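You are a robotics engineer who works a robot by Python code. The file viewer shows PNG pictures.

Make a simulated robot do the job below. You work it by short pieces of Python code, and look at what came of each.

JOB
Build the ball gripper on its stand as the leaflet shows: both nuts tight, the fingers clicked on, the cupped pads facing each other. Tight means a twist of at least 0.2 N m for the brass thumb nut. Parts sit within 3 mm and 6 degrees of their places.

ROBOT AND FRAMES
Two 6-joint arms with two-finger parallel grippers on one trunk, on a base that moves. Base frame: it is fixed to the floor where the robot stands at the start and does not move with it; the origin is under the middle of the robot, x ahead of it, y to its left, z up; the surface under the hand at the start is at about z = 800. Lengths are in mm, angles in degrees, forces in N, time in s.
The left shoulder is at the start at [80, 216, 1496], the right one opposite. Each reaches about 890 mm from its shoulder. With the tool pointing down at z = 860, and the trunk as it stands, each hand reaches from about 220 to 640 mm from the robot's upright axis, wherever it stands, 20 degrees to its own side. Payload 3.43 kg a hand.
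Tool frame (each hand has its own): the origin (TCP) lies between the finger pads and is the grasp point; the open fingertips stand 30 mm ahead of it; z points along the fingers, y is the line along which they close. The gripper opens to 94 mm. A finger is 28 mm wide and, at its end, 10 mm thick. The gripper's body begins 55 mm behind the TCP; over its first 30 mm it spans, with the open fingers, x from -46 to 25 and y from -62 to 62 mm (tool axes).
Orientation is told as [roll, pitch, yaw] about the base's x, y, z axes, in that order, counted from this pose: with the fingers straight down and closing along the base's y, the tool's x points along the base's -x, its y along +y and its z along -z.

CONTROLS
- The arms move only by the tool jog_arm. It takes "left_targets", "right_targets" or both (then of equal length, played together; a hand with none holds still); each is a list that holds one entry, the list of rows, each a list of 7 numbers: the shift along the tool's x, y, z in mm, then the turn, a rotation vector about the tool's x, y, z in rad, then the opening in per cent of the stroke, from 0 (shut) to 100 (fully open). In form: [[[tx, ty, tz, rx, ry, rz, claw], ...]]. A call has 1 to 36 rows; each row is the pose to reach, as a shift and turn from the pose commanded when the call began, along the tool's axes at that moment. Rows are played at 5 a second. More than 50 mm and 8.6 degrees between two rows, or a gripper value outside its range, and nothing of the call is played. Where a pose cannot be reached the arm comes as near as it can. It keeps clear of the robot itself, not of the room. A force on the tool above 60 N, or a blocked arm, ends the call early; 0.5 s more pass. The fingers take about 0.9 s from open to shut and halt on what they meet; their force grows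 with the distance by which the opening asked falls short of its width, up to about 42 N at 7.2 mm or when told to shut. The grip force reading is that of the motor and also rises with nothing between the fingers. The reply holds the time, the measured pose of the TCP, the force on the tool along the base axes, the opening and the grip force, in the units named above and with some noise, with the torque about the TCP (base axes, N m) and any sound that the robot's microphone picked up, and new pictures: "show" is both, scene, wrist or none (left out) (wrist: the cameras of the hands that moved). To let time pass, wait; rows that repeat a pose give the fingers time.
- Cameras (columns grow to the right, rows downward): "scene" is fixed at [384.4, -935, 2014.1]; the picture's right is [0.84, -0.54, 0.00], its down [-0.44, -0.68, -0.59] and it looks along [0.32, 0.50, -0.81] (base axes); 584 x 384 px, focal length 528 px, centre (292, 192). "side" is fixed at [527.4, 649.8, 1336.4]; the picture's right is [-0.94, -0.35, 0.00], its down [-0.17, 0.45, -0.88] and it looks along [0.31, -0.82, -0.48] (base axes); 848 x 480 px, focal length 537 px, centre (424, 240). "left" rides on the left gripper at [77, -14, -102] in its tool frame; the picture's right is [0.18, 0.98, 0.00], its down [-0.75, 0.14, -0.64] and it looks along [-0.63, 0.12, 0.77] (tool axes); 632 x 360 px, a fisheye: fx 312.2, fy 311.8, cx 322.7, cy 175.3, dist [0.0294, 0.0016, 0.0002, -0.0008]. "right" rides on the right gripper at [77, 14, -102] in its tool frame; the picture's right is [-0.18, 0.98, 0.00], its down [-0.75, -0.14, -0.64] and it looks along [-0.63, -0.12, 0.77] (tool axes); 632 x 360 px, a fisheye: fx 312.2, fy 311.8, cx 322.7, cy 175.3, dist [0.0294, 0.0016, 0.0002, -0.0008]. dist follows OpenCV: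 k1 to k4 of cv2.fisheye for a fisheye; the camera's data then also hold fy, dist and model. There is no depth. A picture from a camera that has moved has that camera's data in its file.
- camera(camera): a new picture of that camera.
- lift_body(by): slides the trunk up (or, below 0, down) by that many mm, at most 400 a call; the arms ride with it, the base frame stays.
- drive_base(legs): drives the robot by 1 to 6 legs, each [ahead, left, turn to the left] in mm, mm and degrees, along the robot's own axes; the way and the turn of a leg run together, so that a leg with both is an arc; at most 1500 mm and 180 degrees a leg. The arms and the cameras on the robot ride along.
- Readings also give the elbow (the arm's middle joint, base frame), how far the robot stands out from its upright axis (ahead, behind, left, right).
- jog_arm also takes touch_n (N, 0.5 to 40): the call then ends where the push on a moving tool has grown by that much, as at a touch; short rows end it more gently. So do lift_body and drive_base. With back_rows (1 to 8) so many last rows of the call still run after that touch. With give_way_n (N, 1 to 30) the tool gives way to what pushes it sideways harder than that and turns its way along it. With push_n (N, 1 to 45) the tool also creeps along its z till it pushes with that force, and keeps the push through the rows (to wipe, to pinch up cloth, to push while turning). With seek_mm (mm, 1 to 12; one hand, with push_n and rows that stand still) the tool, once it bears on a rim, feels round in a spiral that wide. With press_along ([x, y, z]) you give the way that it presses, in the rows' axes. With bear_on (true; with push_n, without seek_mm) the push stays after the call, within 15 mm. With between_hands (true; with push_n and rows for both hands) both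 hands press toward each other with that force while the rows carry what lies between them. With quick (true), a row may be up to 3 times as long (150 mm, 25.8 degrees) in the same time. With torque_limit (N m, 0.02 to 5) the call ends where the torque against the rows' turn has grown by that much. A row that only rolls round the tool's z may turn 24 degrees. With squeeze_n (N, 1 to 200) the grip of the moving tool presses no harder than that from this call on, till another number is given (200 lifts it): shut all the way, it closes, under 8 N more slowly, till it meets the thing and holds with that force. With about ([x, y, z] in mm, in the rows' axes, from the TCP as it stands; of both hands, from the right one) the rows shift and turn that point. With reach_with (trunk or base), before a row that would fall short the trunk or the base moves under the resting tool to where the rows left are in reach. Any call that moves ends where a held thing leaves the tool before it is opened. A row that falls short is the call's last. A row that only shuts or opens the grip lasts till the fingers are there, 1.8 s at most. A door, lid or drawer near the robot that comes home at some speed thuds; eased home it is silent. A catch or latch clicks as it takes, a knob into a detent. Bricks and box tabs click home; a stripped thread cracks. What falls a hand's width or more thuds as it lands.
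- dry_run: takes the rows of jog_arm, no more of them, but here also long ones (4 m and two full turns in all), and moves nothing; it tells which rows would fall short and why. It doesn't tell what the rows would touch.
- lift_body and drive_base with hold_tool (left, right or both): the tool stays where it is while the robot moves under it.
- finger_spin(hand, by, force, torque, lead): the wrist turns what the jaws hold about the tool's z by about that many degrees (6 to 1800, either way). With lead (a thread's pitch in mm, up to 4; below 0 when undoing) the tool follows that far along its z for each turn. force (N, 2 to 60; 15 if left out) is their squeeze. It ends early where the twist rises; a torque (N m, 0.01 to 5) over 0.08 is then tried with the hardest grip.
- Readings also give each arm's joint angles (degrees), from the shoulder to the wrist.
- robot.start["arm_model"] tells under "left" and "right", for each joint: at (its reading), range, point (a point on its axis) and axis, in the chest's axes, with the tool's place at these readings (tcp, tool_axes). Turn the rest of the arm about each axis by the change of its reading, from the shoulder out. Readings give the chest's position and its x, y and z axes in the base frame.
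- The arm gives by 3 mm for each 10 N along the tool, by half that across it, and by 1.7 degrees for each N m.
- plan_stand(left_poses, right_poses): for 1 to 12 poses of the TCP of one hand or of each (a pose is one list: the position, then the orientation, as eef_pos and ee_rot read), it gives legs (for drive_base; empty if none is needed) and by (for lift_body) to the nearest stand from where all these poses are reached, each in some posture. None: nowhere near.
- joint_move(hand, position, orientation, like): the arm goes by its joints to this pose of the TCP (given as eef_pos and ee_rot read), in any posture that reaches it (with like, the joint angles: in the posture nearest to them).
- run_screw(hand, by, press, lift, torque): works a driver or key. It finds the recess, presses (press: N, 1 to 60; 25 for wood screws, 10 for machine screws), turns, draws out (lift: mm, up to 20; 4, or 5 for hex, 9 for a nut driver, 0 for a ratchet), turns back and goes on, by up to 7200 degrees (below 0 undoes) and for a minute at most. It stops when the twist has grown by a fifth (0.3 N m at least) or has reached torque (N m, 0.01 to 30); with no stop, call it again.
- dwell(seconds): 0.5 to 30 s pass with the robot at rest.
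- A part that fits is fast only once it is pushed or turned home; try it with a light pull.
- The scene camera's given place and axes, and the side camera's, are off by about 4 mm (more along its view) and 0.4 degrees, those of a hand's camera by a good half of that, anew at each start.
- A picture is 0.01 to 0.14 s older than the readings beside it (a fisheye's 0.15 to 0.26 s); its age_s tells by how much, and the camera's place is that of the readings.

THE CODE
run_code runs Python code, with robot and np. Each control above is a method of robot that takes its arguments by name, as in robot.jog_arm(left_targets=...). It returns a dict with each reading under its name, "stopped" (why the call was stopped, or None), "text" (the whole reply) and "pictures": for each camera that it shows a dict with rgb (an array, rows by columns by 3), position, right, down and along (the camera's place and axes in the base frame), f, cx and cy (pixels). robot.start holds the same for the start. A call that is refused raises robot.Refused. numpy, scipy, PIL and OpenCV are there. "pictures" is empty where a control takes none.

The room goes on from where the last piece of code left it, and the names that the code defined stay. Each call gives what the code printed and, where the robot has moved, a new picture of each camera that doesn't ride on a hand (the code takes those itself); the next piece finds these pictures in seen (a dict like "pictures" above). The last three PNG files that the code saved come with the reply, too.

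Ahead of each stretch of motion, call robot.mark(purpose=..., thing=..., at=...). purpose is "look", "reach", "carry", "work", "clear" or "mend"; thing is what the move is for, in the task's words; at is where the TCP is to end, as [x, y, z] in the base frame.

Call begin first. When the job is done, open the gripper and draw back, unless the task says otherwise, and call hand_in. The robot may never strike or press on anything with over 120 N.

Request:
begin()

```text
The code runs in /workdir/runs/start0.
clock: 0.0
left_eef_pos: [516.8, 129.5, 1055.6]
left_ee_rot: [0.1, 0.1, 0.0]
left_wrist_force: [-0.5, 0.5, 0.0]
left_ft_torque: [0.03, -0.01, 0.01]
left_width: 94.1
left_gripper_force: 0.1
left_joint angles: [-11.2, 16.9, 0.0, 98.1, 0.0, -115.0, 11.2]
left_elbow: [215.8, 188.2, 1162.7]
right_eef_pos: [529.9, -356.8, 1054.6]
right_ee_rot: [0.0, 0.0, 0.0]
right_wrist_force: [-0.4, -0.3, -0.4]
right_ft_torque: [0.01, 0.02, 0.03]
right_width: 94.0
right_gripper_force: 0.1
right_joint angles: [17.4, 20.9, 0.0, 92.1, 0.0, -112.9, -17.4]
right_elbow: [236.7, -266.8, 1169.5]
trunk travel left (down, up): [-827.0, 13.0]
robot x, y, heading: [-0.2, 0.1, -0.0]
stands out: [578.0, 332.0, 304.0, 418.0]
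chest position: [-0.9, -0.5, 1494.6]
chest axes: [[1.0, 0.0, -0.0002], [0.0, 1.0, 0.0], [0.0002, 0.0, 1.0]]
at 0 s; pictures: scene, side
```

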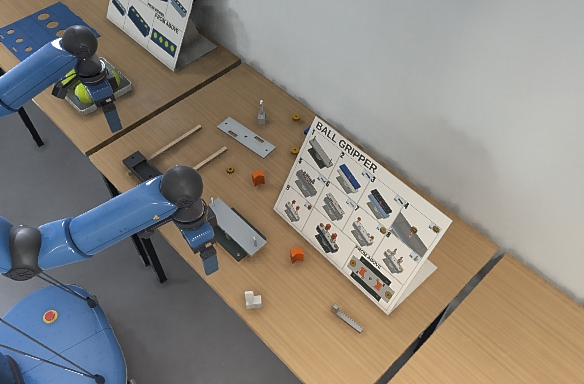

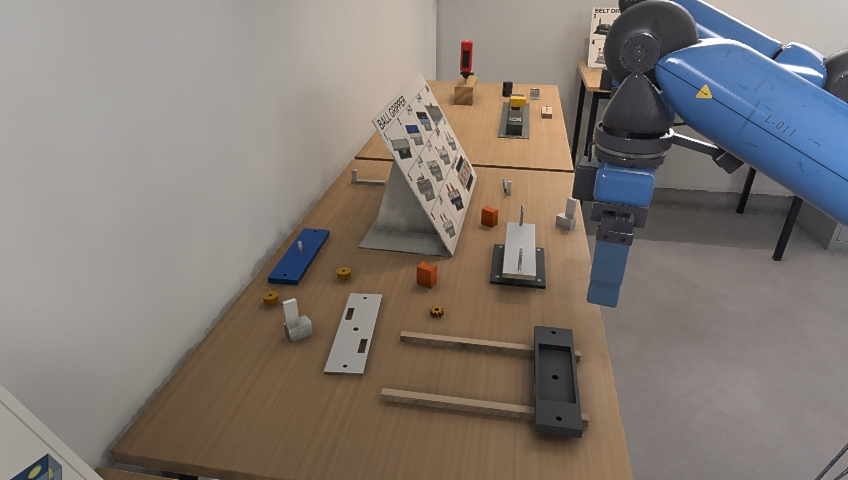

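```python
from PIL import Image
import cv2, json
print(robot.start.keys())
print(robot.start['pictures'].keys())
print(json.dumps(robot.start['arm_model'],default=lambda o:o.tolist()))
def save(p,name,crop=None,s=1):
    a=p['rgb'] if isinstance(p,dict) else p
    im=Image.fromarray(np.asarray(a).astype(np.uint8))
    if crop: im=im.crop(crop)
    if s!=1: im=im.resize((int(im.width*s),int(im.height*s)),Image.BICUBIC)
    im.save(name)
P0={}
for c in ['scene','side','left','right']:
    r=robot.camera(camera=c); P0[c]=r['pictures'][c]
    print(c,{k:v for k,v in P0[c].items() if k!='rgb'})
save(P0['left'],'l.png',s=2);save(P0['right'],'r.png',s=2);save(P0['scene'],'s.png',(260,100,470,330),5)
```

```text
dict_keys(['stopped', 'text', 'clock', 'left_eef_pos', 'left_ee_rot', 'left_wrist_force', 'left_ft_torque', 'left_width', 'left_gripper_force', 'left_joint angles', 'left_elbow', 'right_eef_pos', 'right_ee_rot', 'right_wrist_force', 'right_ft_torque', 'right_width', 'right_gripper_force', 'right_joint angles', 'right_elbow', 'trunk travel left (down, up)', 'robot x, y, heading', 'stands out', 'chest position', 'chest axes', 'pictures', 'arm_model'])
dict_keys(['scene', 'right', 'left', 'side'])
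{"left": {"at": [-11.21, 16.86, 0.0, 98.09, 0.0, -114.96, 11.2], "range": [[-107.0, 107.0], [-66.0, 124.0], [0.0, 0.0], [2.0, 147.0], [-164.0, 164.0], [-115.0, 115.0], [-172.0, 172.0]], "point": [[79.6, 215.7, 102.1], [79.6, 215.7, 0.2], [110.6, 209.6, -103.8], [217.6, 188.4, -335.9], [323.3, 167.4, -326.5], [515.3, 129.4, -235.4], [515.3, 129.4, -305.4]], "axis": [[-0.0002, 0.0, 1.0], [-0.1944, -0.9809, 0.0], [0.0, 0.0, 0.0], [-0.1944, -0.9809, 0.0], [-0.8892, 0.1762, -0.4222], [-0.1943, -0.9809, 0.0], [-0.0002, 0.0, 1.0]], "slides": [false, false, false, false, false, false, false], "tcp": [515.4, 129.4, -440.4], "tool_axes": [[-1.0, 0.0, -0.0002], [0.0, 1.0, 0.0], [0.0002, 0.0, -1.0]]}, "right": {"at": [17.37, 20.89, 0.0, 92.05, 0.0, -112.94, -17.37], "range": [[-107.0, 107.0], [-66.0, 124.0], [0.0, 0.0], [2.0, 147.0], [-164.0, 164.0], [-115.0, 115.0], [-172.0, 172.0]], "point": [[79.6, -215.6, 102.1], [79.6, -215.6, 0.2], [116.7, -227.1, -101.3], [236.1, -264.5, -325.1], [339.2, -296.7, -319.6], [528.9, -356.1, -235.3], [528.9, -356.1, -305.3]], "axis": [[0.0002, 0.0, -1.0], [-0.2986, -0.9544, 0.0], [0.0, 0.0, 0.0], [-0.2986, -0.9544, 0.0], [0.8788, -0.2749, 0.3901], [-0.2986, -0.9544, 0.0], [0.0002, -0.0001, -1.0]], "slides": [false, false, false, false, false, false, false], "tcp": [529.0, -356.1, -440.3], "tool_axes": [[-1.0, 0.0, -0.0002], [0.0, 1.0, -0.0001], [0.0002, -0.0001, -1.0]]}}
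scene {'position': array([ 384.4, -935. , 2014.1]), 'right': array([ 0.8392, -0.5438,  0.    ]), 'down': array([-0.4388, -0.6771, -0.5907]), 'along': array([ 0.3213,  0.4957, -0.8069]), 'f': 527.5, 'cx': 292.0, 'cy': 192.0, 'age_s': 0.09}
side {'position': array([ 527.4,  649.8, 1336.4]), 'right': array([-0.936 , -0.3519,  0.    ]), 'down': array([-0.1694,  0.4506, -0.8765]), 'along': array([ 0.3085, -0.8204, -0.4814]), 'f': 537.1, 'cx': 424.0, 'cy': 240.0, 'age_s': 0.097}
left {'position': array([ 439.5,  114.9, 1156.2]), 'right': array([-0.1839,  0.9829,  0.0013]), 'down': array([0.7538, 0.1401, 0.6421]), 'along': array([ 0.6309,  0.1191, -0.7667]), 'f': 312.2, 'cx': 322.7, 'cy': 175.3, 'fy': 311.8, 'dist': array([ 0.0294,  0.0016,  0.0002, -0.0008]), 'model': 'fisheye', 'age_s': 0.183}
right {'position': array([ 452.5, -341.2, 1156.3]), 'right': array([1.851e-01, 9.827e-01, 4.000e-04]), 'down': array([ 0.7541, -0.1423,  0.6413]), 'along': array([ 0.6302, -0.1184, -0.7674]), 'f': 312.2, 'cx': 322.7, 'cy': 175.3, 'fy': 311.8, 'dist': array([ 0.0294,  0.0016,  0.0002, -0.0008]), 'model': 'fisheye', 'age_s': 0.2}
at 0 s; pictures: l.png, r.png, s.png
```

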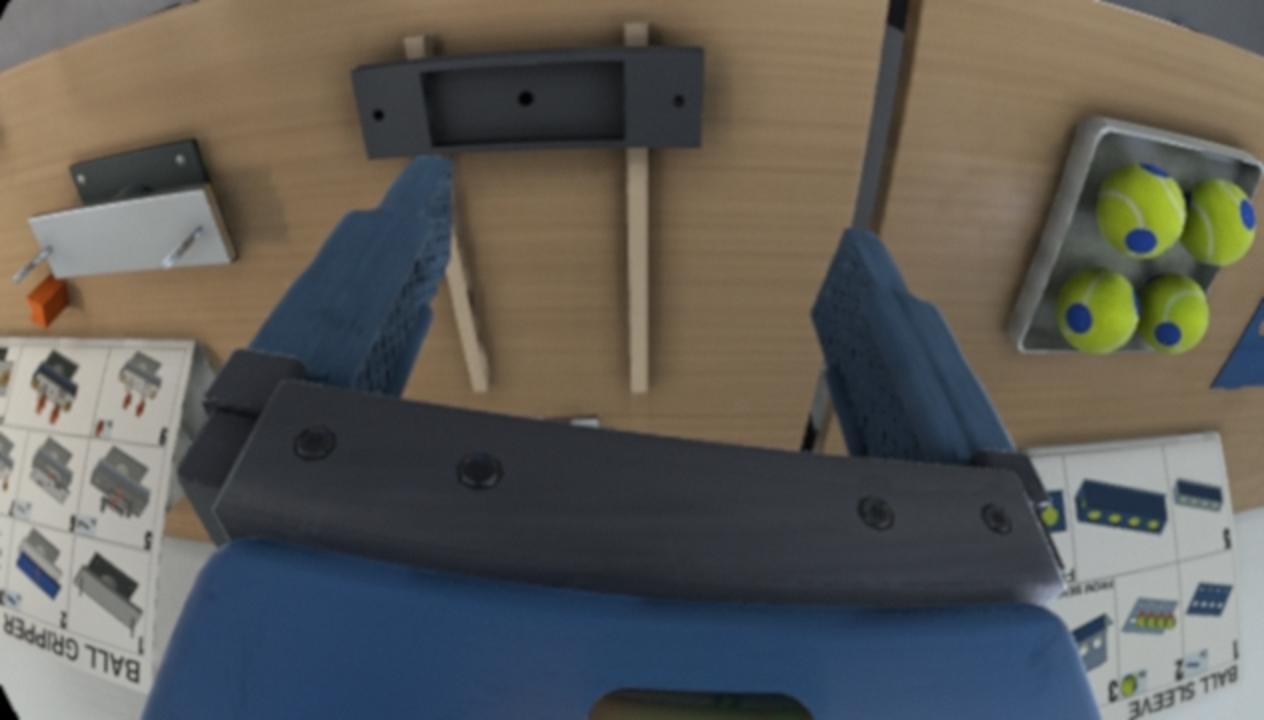

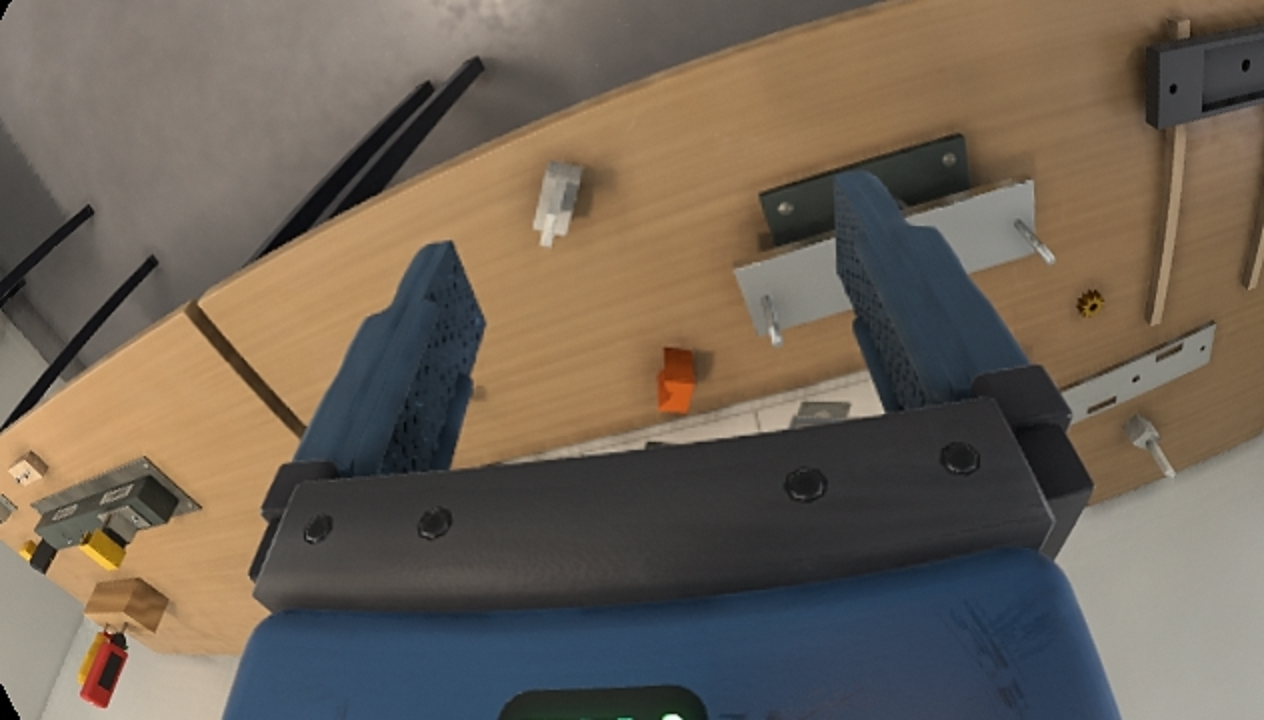

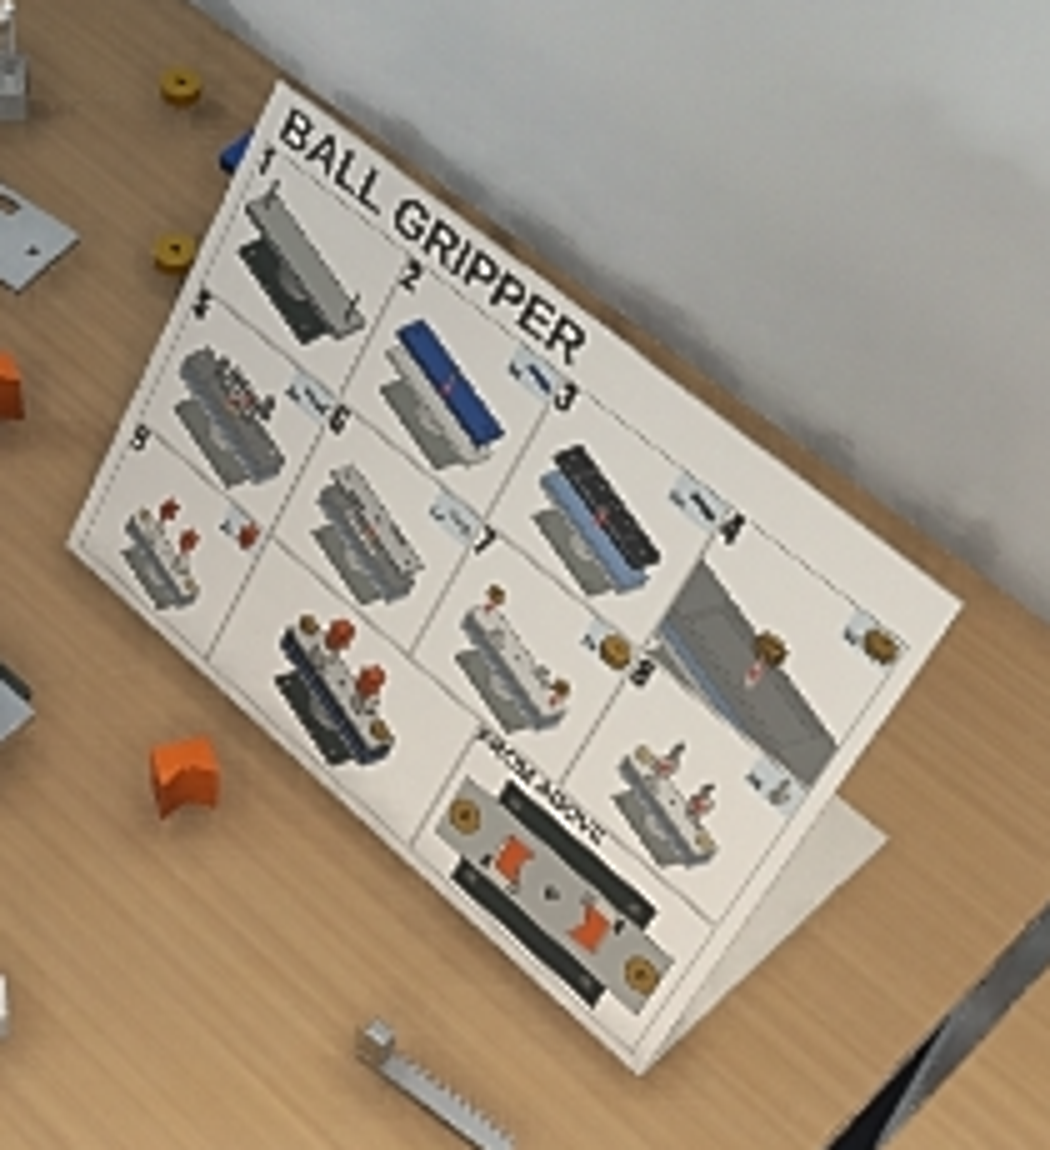

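```python
def avgcam(c,n=8):
    acc=0
    for i in range(n):
        p=robot.camera(camera=c)['pictures'][c]; acc=acc+p['rgb'].astype(float)
    p=dict(p); p['rgb']=acc/n
    return p
for c in ['scene','side']: P0[c]=avgcam(c,12)
save(P0['side'],'a.png',(250,200,460,390),6)
save(P0['side'],'b.png',(330,150,610,300),5)
save(P0['scene'],'c.png',(110,85,380,345),5)
print(robot.dwell if 0 else '')
```

```text
at 0 s; pictures: a.png, b.png, c.png
```

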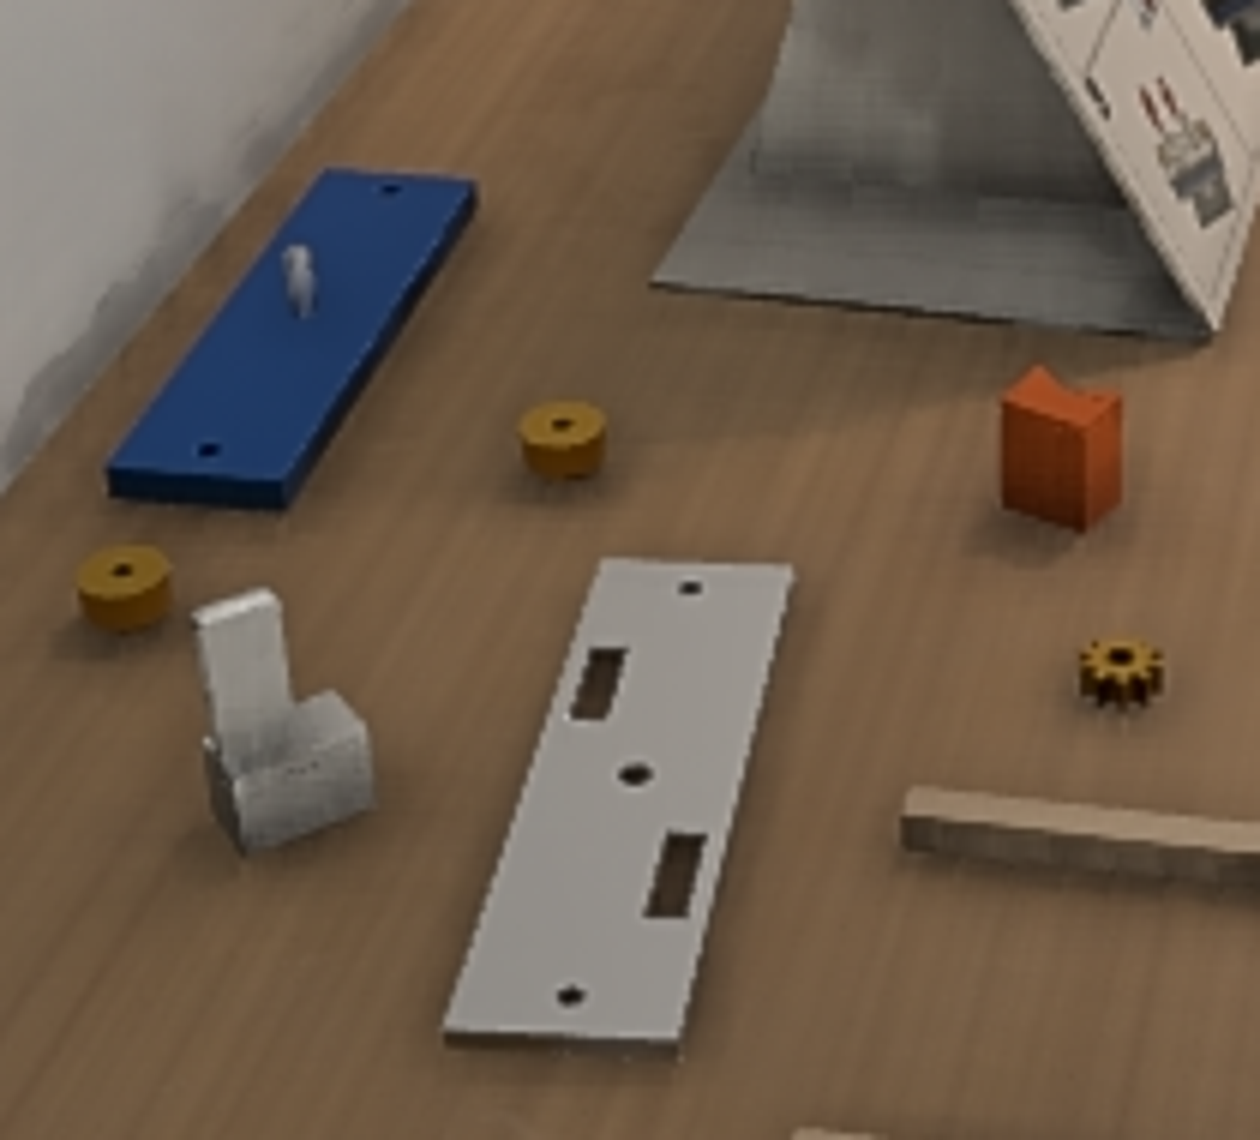

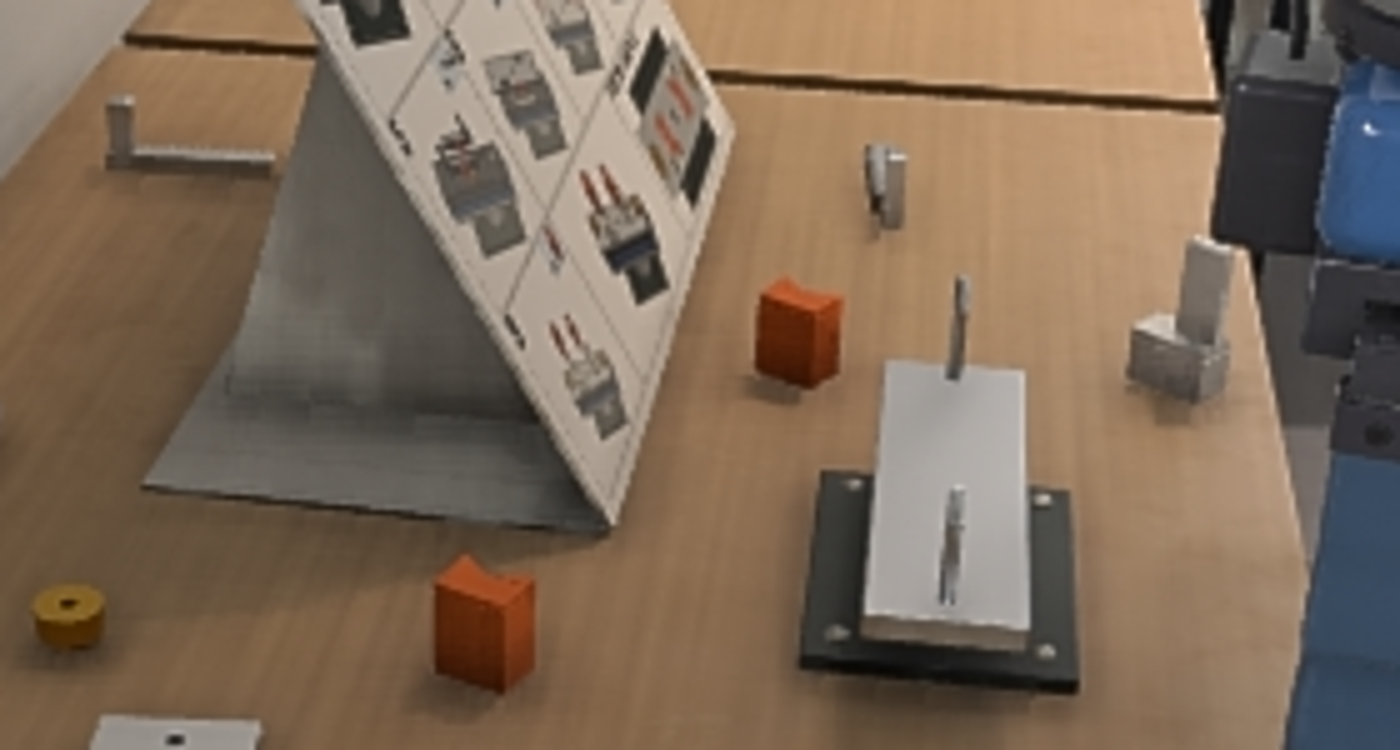

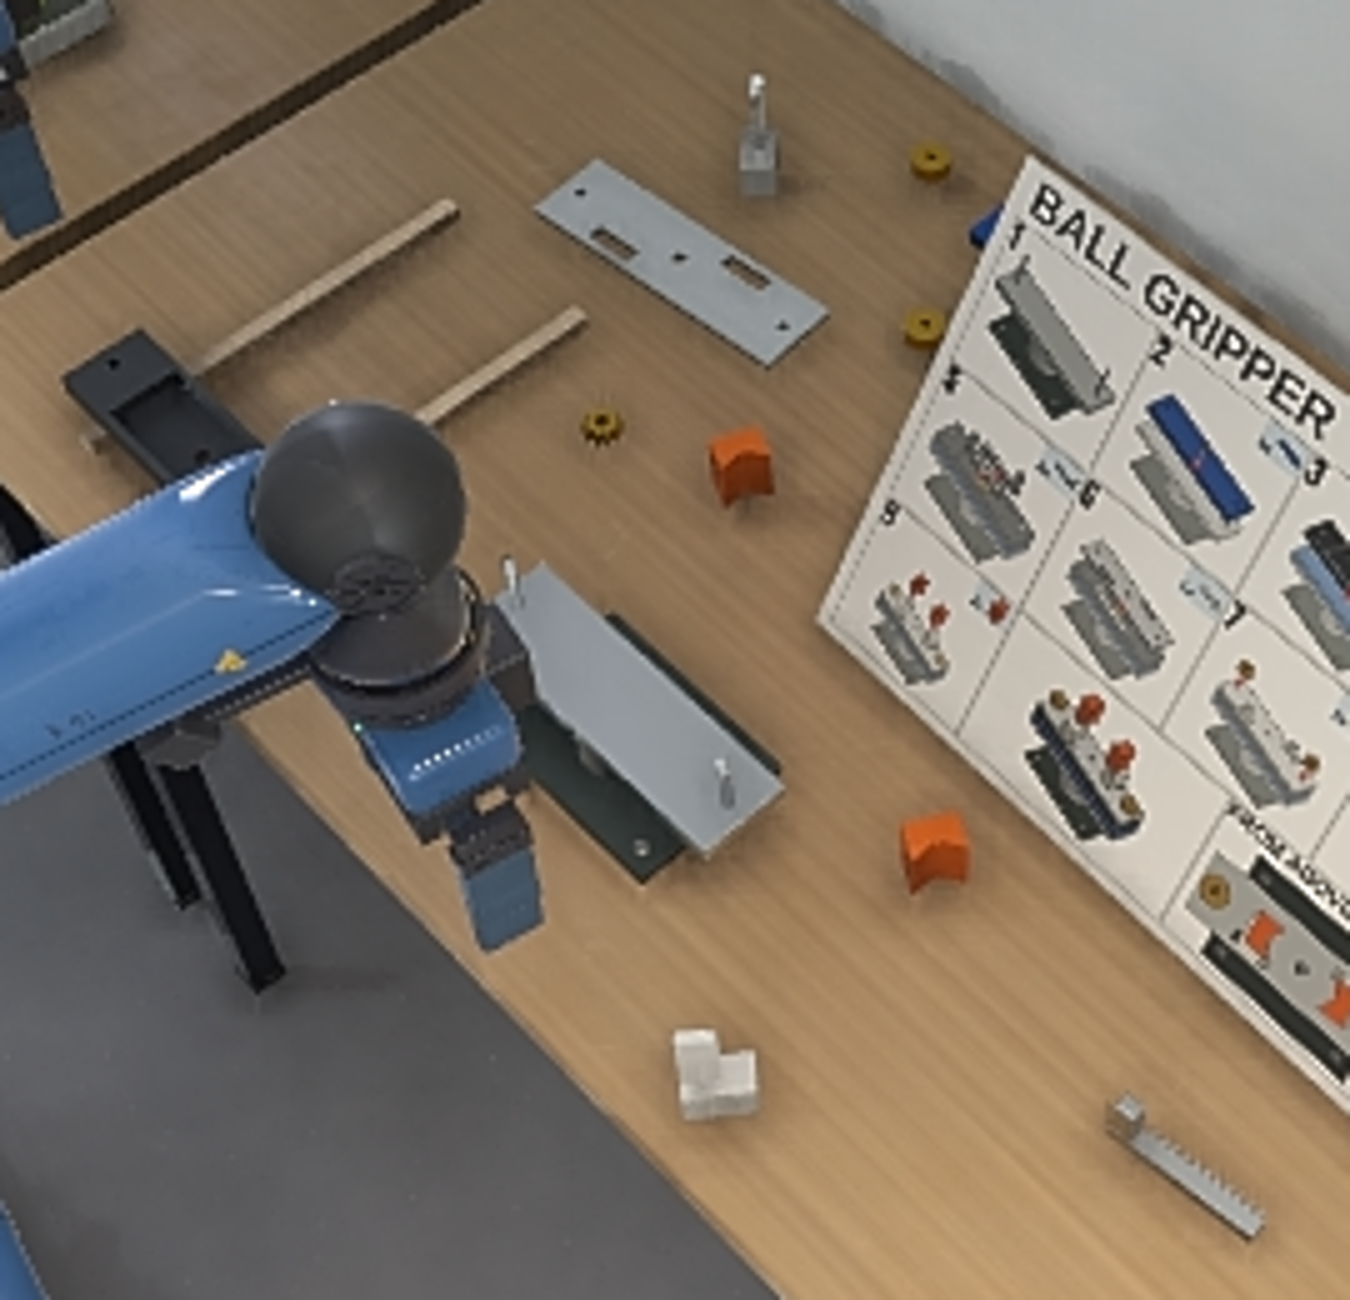

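```python
from scipy.spatial.transform import Rotation as Rot
from scipy.optimize import least_squares
from PIL import ImageDraw
np.set_printoptions(precision=2,suppress=True,linewidth=160)
def camR(p): return np.array([p['right'],p['down'],p['along']],float).T
def proj(p,X):
    X=np.asarray(X,float); c=(X-p['position'])@camR(p)
    if p.get('model')=='fisheye':
        r=np.hypot(c[...,0],c[...,1])+1e-9; th=np.arctan2(r,c[...,2]); k=p['dist']
        td=th*(1+k[0]*th**2+k[1]*th**4+k[2]*th**6+k[3]*th**8)
        return np.stack([p['cx']+p['f']*td*c[...,0]/r,p['cy']+p['fy']*td*c[...,1]/r],-1)
    return np.stack([p['cx']+p['f']*c[...,0]/c[...,2],p['cy']+p['f']*c[...,1]/c[...,2]],-1)
def ray(p,u,v):
    if p.get('model')=='fisheye':
        x=(u-p['cx'])/p['f']; y=(v-p['cy'])/p['fy']; td=np.hypot(x,y)+1e-12; th=td; k=p['dist']
        for i in range(20): th=td/(1+k[0]*th**2+k[1]*th**4+k[2]*th**6+k[3]*th**8)
        d=np.array([np.sin(th)*x/td,np.sin(th)*y/td,np.cos(th)])
    else: d=np.array([(u-p['cx'])/p['f'],(v-p['cy'])/p['f'],1.])
    d=camR(p)@d; return d/np.linalg.norm(d)
def onz(p,u,v,z):
    d=ray(p,u,v); return p['position']+d*(z-p['position'][2])/d[2]
def tri(*obs):
    A=np.zeros((3,3));b=np.zeros(3)
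    for p,u,v in obs:
        d=ray(p,u,v);M=np.eye(3)-np.outer(d,d);A+=M;b+=M@p['position']
    X=np.linalg.solve(A,b)
    return X,[np.round(proj(p,X)-[u,v],1) for p,u,v in obs]
def rect(p,O,ex,ey,W,H,s):
    # picture of plane: O top-left, ex right, ey down; W,H in mm; s px/mm
    jj,ii=np.meshgrid((np.arange(int(W*s))+.5)/s,(np.arange(int(H*s))+.5)/s)
    X=np.asarray(O,float)+jj[...,None]*np.asarray(ex,float)+ii[...,None]*np.asarray(ey,float)
    uv=proj(p,X).astype(np.float32)
    return np.clip(cv2.remap(np.asarray(p['rgb'],np.float32),uv[...,0],uv[...,1],cv2.INTER_CUBIC),0,255).astype(np.uint8)
def top(p,z,x0,x1,y0,y1,s,grid=50,gain=1):
    a=rect(p,[x1,y1,z],[0,-1,0],[-1,0,0],y1-y0,x1-x0,s)
    im=Image.fromarray(np.clip(a*float(gain),0,255).astype(np.uint8));d=ImageDraw.Draw(im)
    if grid:
      for x in range(int(np.ceil(x0/grid))*grid,int(x1)+1,grid):
        d.text((2,(x1-x)*s),str(x),fill=(255,255,0))
        for y in range(int(np.ceil(y0/grid))*grid,int(y1)+1,grid):
            u,v=(y1-y)*s,(x1-x)*s; d.line([u-3,v,u+3,v],fill=(0,255,255));d.line([u,v-3,u,v+3],fill=(0,255,255))
      for y in range(int(np.ceil(y0/grid))*grid,int(y1)+1,grid): d.text(((y1-y)*s,2),str(y),fill=(255,255,0))
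    return im
sc,sd=P0['scene'],P0['side']
C=lambda u,v:(sc,110+u/5-.5,85+v/5-.5)
A=lambda u,v:(sd,250+u/6-.5,200+v/6-.5)
B=lambda u,v:(sd,330+u/5-.5,150+v/5-.5)
Rr=lambda u,v:(P0['right'],u/2-.5,v/2-.5)
Ll=lambda u,v:(P0['left'],u/2-.5,v/2-.5)
for n,o in dict(cov_c=[C(680,257),A(635,774),Rr(1136,379)],cov_l=[C(580,192),A(570,996),Rr(1203,348)],cov_r=[C(783,326),A(690,588)],nut1=[C(931,158),A(123,570)],nut2=[C(925,323),A(563,424)],pin=[C(602,421),A(1121,657),Rr(1091,304)],studL=[C(509,560),B(957,489),Rr(1051,259),Ll(168,264)],studR=[C(722,763),B(962,278),Rr(778,341),Ll(17,279)],studLb=[C(518,605),B(947,601),Rr(1019,222),Ll(199,231)],studRb=[C(729,803),B(954,377),Rr(766,300),Ll(48,251)],leafBL=[C(818,622),B(612,528)],leafTL=[C(1028,157),(sd,372,119)],leafTR=[(sc,260+963/5,100+603/5),(sd,421,74)],leafBR=[(sc,260+638/5,100+1075/5),B(735,125)],rack1top=[C(1128,1107),B(897,155)]).items(): print(n,*tri(*o))
top(sd,800,450,1150,-750,300,1.4).save('a.png');top(sc,800,450,1150,-750,300,1.4).save('b.png')
```

```text
cov_c [862.3   59.45 807.45] [array([1. , 0.7]), array([1.2, 1.3]), array([1.7, 1.1])]
cov_l [837.87 140.79 807.43] [array([1.2, 0.6]), array([1.5, 1.6]), array([1.8, 0.9])]
cov_r [885.91 -20.13 810.19] [array([ 0.4, -0.4]), array([0.8, 0.5])]
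nut1 [1031.78   40.73  820.13] [array([ 0.3, -0.4]), array([0.8, 0.5])]
nut2 [953.66 -71.83 820.03] [array([ 0.3, -0.3]), array([0.5, 0.3])]
pin [758.52 -30.28 810.07] [array([1.1, 0.9]), array([1.7, 1.4]), array([2.2, 1.8])]
studL [ 648.29 -142.28  888.26] [array([0.9, 0.3]), array([1.6, 1.9]), array([1.5, 0.1]), array([-1.2,  2.1])]
studR [ 679.51 -308.68  888.17] [array([ 0.8, -0.3]), array([1.9, 1.7]), array([0.1, 0.5]), array([-0.6,  1.8])]
studLb [ 647.93 -142.35  846.62] [array([0.9, 0.4]), array([1.7, 0.5]), array([1.2, 0.5]), array([0.4, 0.9])]
studRb [ 680.11 -309.02  847.24] [array([0.6, 0. ]), array([1.4, 0.5]), array([0.4, 0.4]), array([0.3, 0.9])]
leafBL [ 791.82 -213.1   807.08] [array([ 0.6, -0.5]), array([1. , 0.5])]
leafTL [ 938.44 -187.3  1067.91] [array([ 0.4, -0.5]), array([0.6, 0.5])]
leafTR [1008.61 -603.14 1062.44] [array([-0.7,  1. ]), array([-0.9, -0.7])]
leafBR [ 859.79 -629.45  809.11] [array([ 0.6, -0.6]), array([0.6, 0.3])]
rack1top [ 758.   -550.61  837.61] [array([ 0.7, -0.5]), array([0.7, 0.3])]
at 0 s; pictures: a.png, b.png
```

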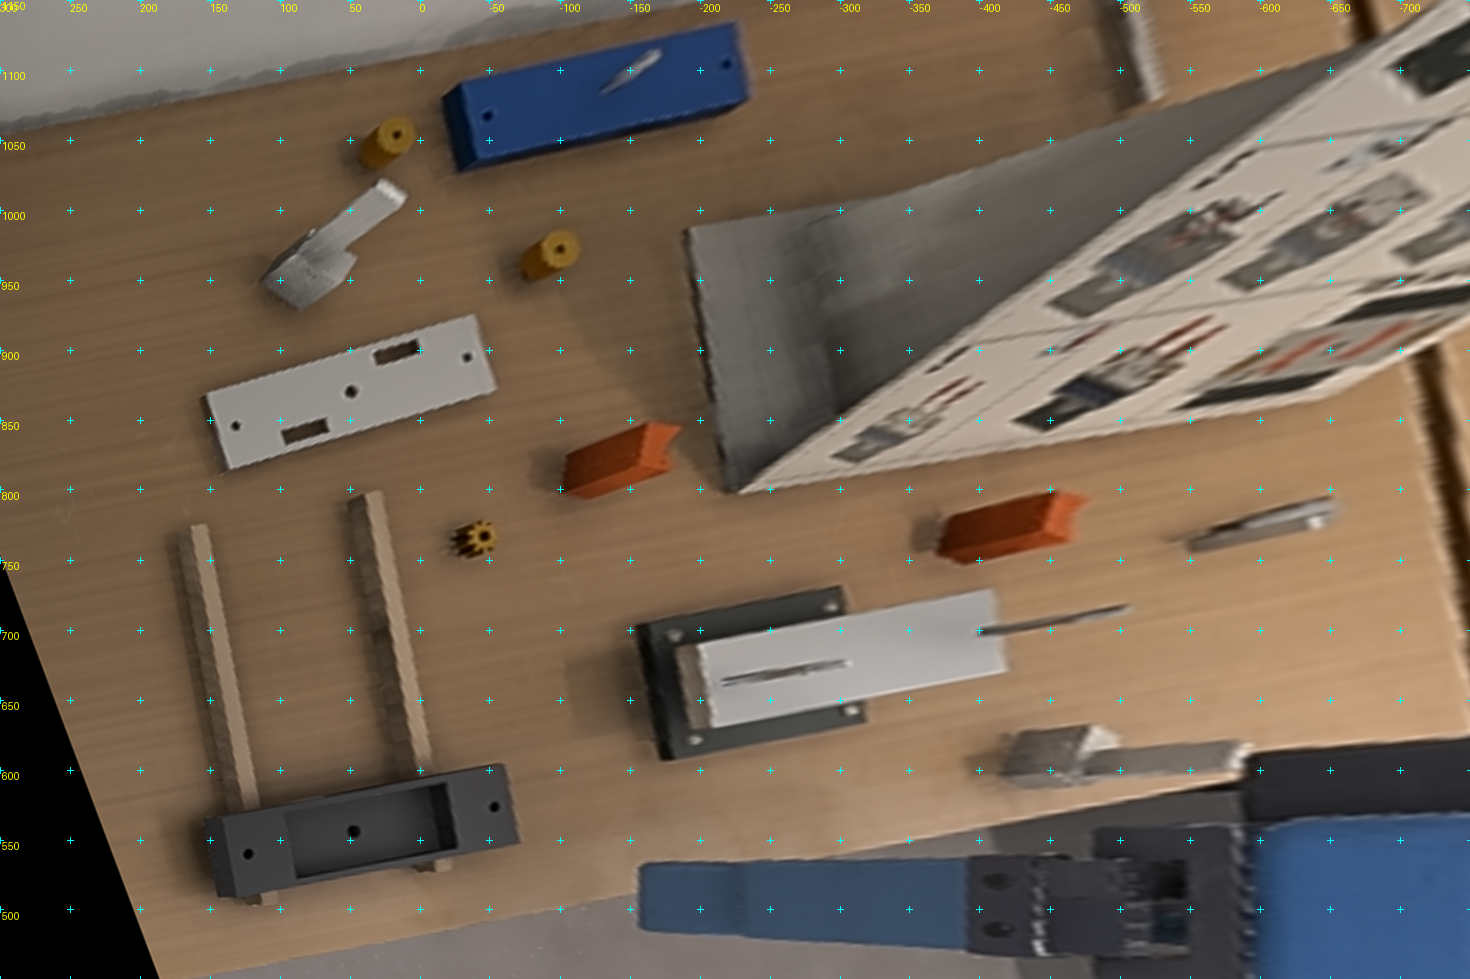

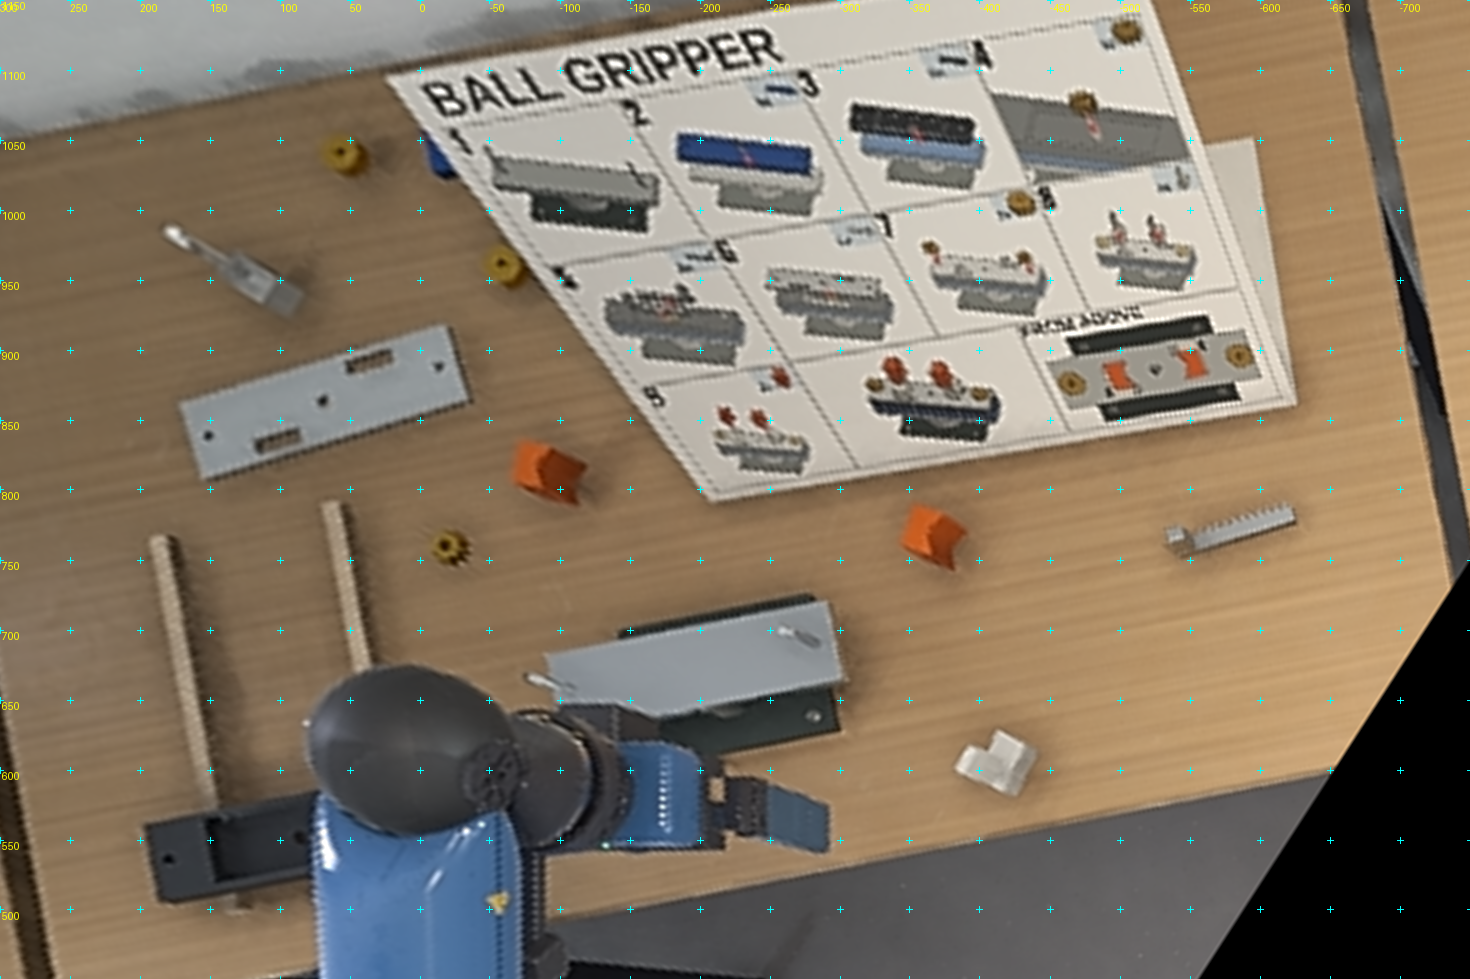

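```python
TL=np.array([938.44,-187.3,1067.91]);TR=np.array([1008.61,-603.14,1062.44]);BL=np.array([791.82,-213.1,807.08]);BR=np.array([859.79,-629.45,809.11])
lex=(TR-TL+BR-BL)/2;LW=np.linalg.norm(lex);lex/=LW; ley=(BL-TL+BR-TR)/2;LH=np.linalg.norm(ley);ley/=LH
print(LW,LH,lex,ley)
save(rect(sc,TL-5*lex-5*ley,lex,ley,LW+10,LH+10,3.5),'a.png')
save(sc,'b.png',(0,0,300,384),3)
save(sd,'c.png',(320,60,500,260),6)
for n,(u,v) in dict(r2a=(107,168),r2b=(275,175),corner=(122,48),edge=(0,180)).items(): print(n,onz(*B(u,v),803))
```

```text
421.7922146329872 297.6410385430746 [ 0.16 -0.99 -0.  ] [-0.5  -0.09 -0.86]
r2a [1150.43 -476.24  803.  ]
r2b [1066.28 -498.1   803.  ]
corner [1223.85 -636.21  803.  ]
edge [1193.87 -443.21  803.  ]
at 0 s; pictures: a.png, b.png, c.png
```

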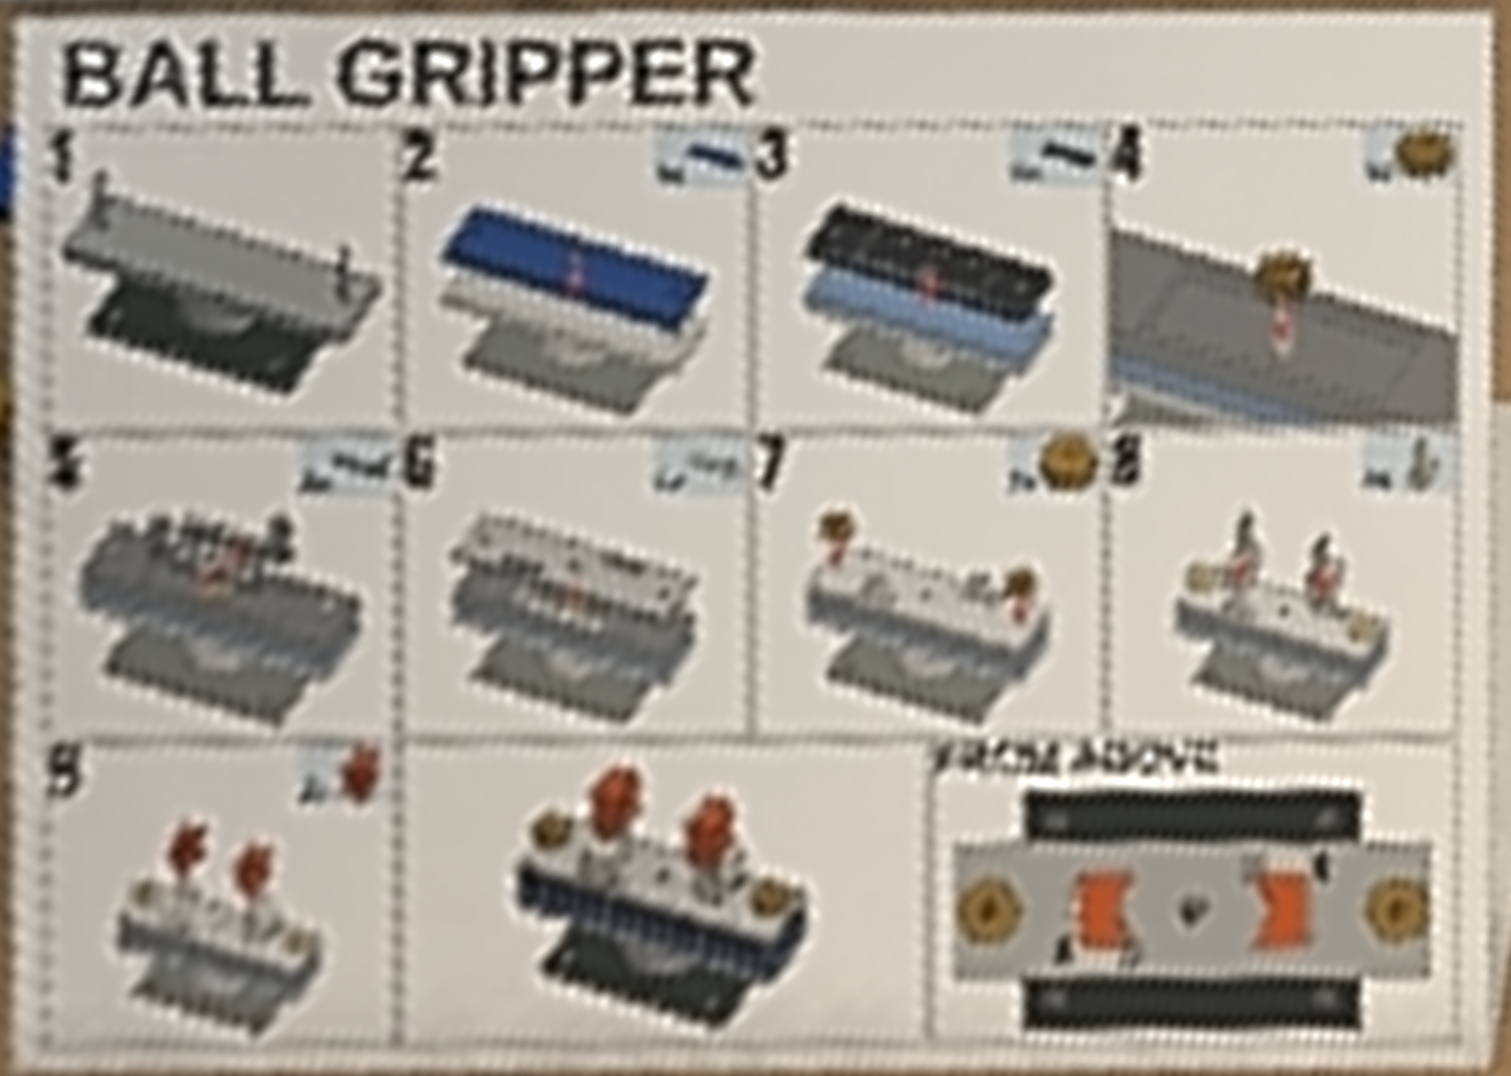

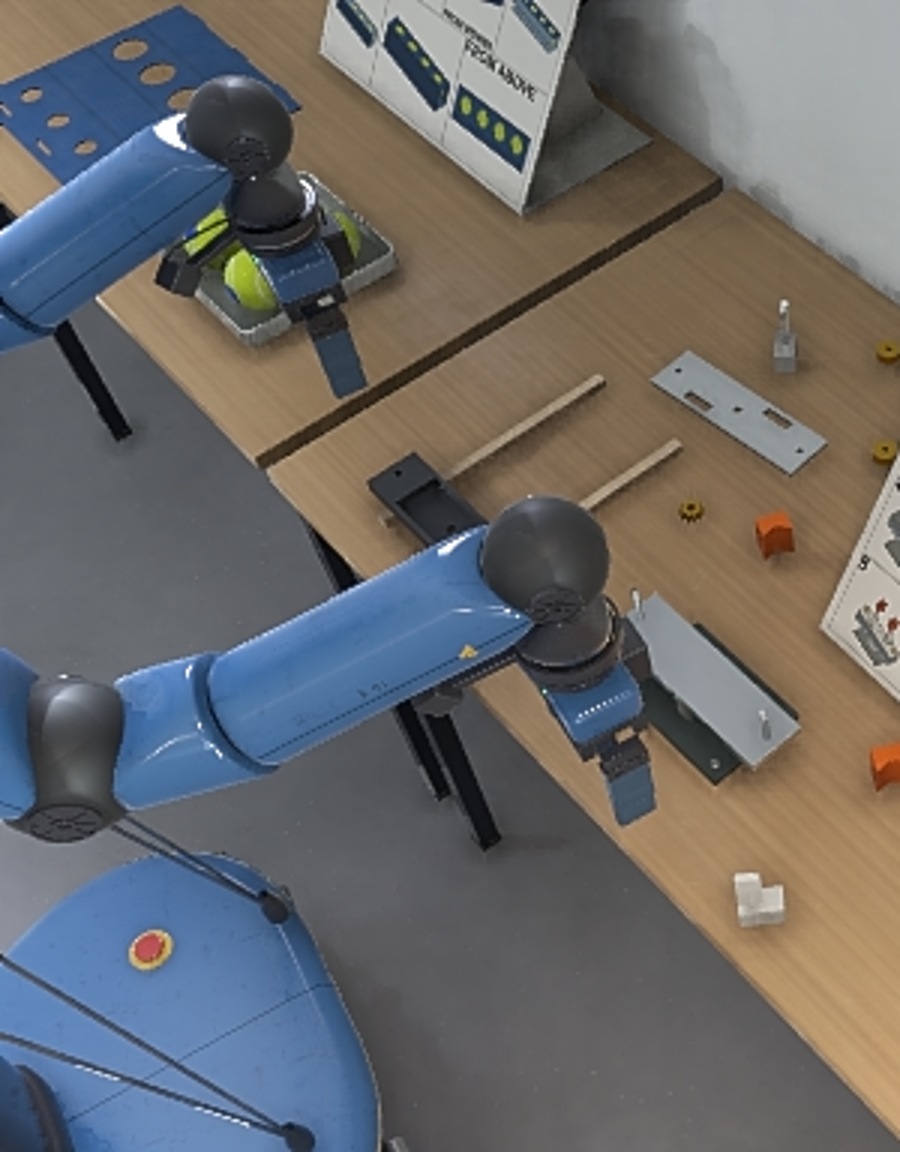

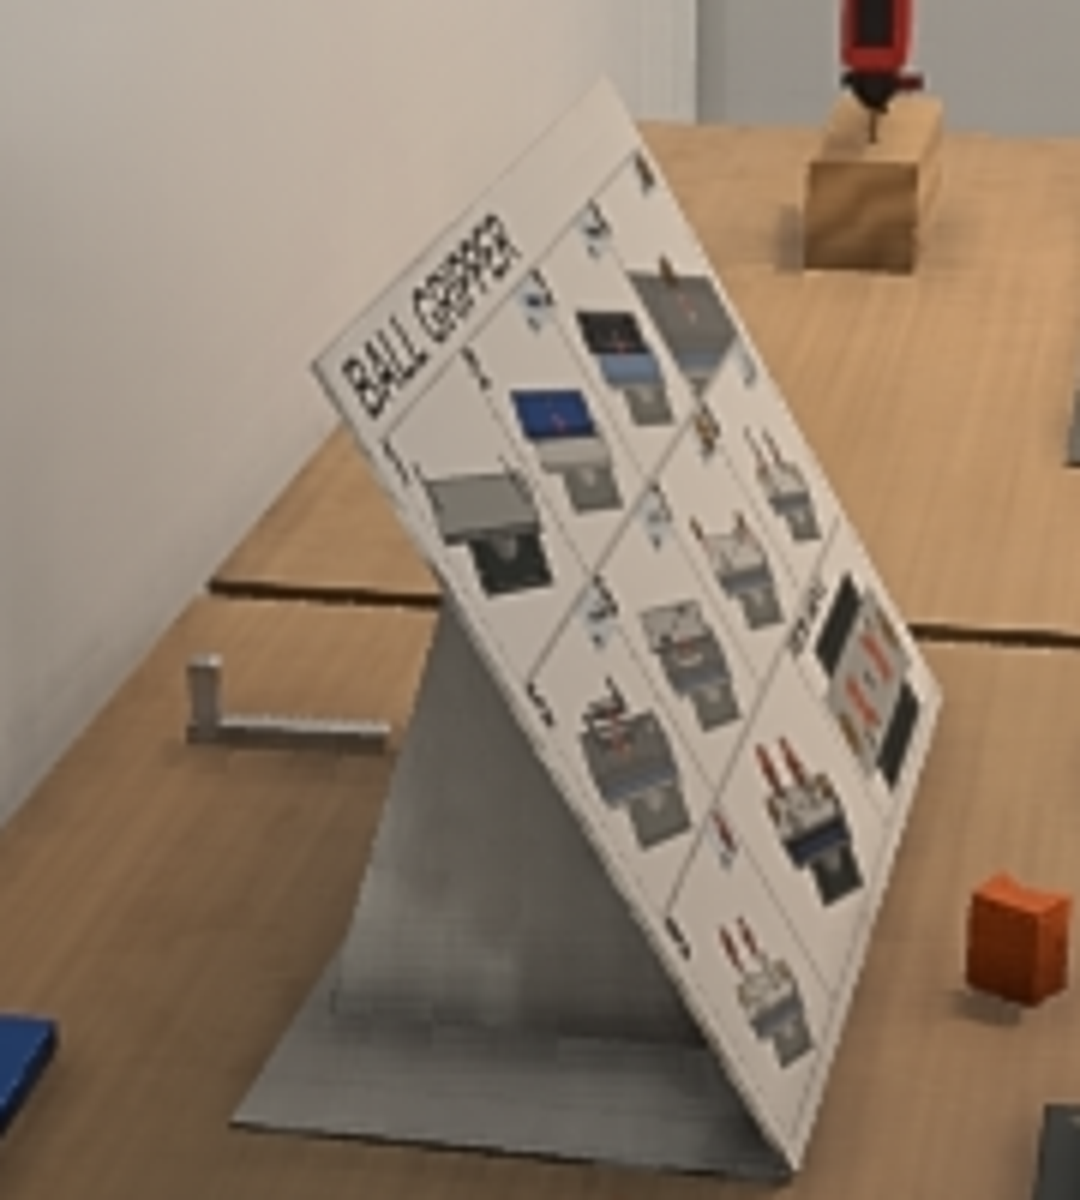

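```python
D=lambda u,v:(sc,u/3-.5,v/3-.5)
for z in [150,200,250,300,350]: print(z,onz(*D(275,906),z),onz(*D(298,1137),z))
print('legs',onz(*D(487,843),0),onz(*D(440,795),0))
def ony(p,u,v,y):
    d=ray(p,u,v); return p['position']+d*(y-p['position'][1])/d[1]
for nm,pt in dict(a1=(0,955),a2=(0,1035),b1=(125,817),b2=(112,825)).items():
    print(nm,[onz(*D(*pt),z).round(0) for z in (300,400,500,600,700,800)])
im=Image.fromarray(rect(sd,[650,129.5,1380],[-1,0,0],[0,0,-1],450,400,3));d=ImageDraw.Draw(im)
for x in range(-300,130,50):
    for z in range(-50,320,50):
        u,v=(650-516.8-x)*3,(1380-1055.6-z)*3; d.line([u-4,v,u+4,v],fill=(0,255,255));d.line([u,v-4,u,v+4],fill=(0,255,255)); d.text((u+2,v+2),f'{x},{z}',fill=(255,255,0))
im.save('a.png')
save(sc,'b.png',(0,180,200,384),5)
save(np.clip(sd['rgb']*1.3,0,255),'c.png',(0,0,848,480),1.8)
```

```text
150 [205.33 192.43 150.  ] [125.36 -99.17 150.  ]
200 [210.13 162.19 200.  ] [ 132.31 -121.59  200.  ]
250 [214.93 131.95 250.  ] [ 139.26 -144.01  250.  ]
300 [219.74 101.71 300.  ] [ 146.21 -166.42  300.  ]
350 [224.54  71.47 350.  ] [ 153.16 -188.84  350.  ]
legs [474.65 212.74   0.  ] [450.13 319.11   0.  ]
a1 [array([-65., 215., 300.]), array([-39., 148., 400.]), array([-13.,  81., 500.]), array([ 13.,  13., 600.]), array([ 40., -54., 700.]), array([  66., -121.,  800.])]
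a2 [array([-91., 120., 300.]), array([-63.,  58., 400.]), array([-35.,  -3., 500.]), array([ -7., -65., 600.]), array([  20., -127.,  700.]), array([  48., -188.,  800.])]
b1 [array([109., 312., 300.]), array([125., 239., 400.]), array([141., 166., 500.]), array([157.,  93., 600.]), array([173.,  21., 700.]), array([189., -52., 800.])]
b2 [array([ 92., 309., 300.]), array([109., 237., 400.]), array([126., 164., 500.]), array([143.,  92., 600.]), array([160.,  19., 700.]), array([177., -54., 800.])]
at 0 s; pictures: a.png, b.png, c.png
```

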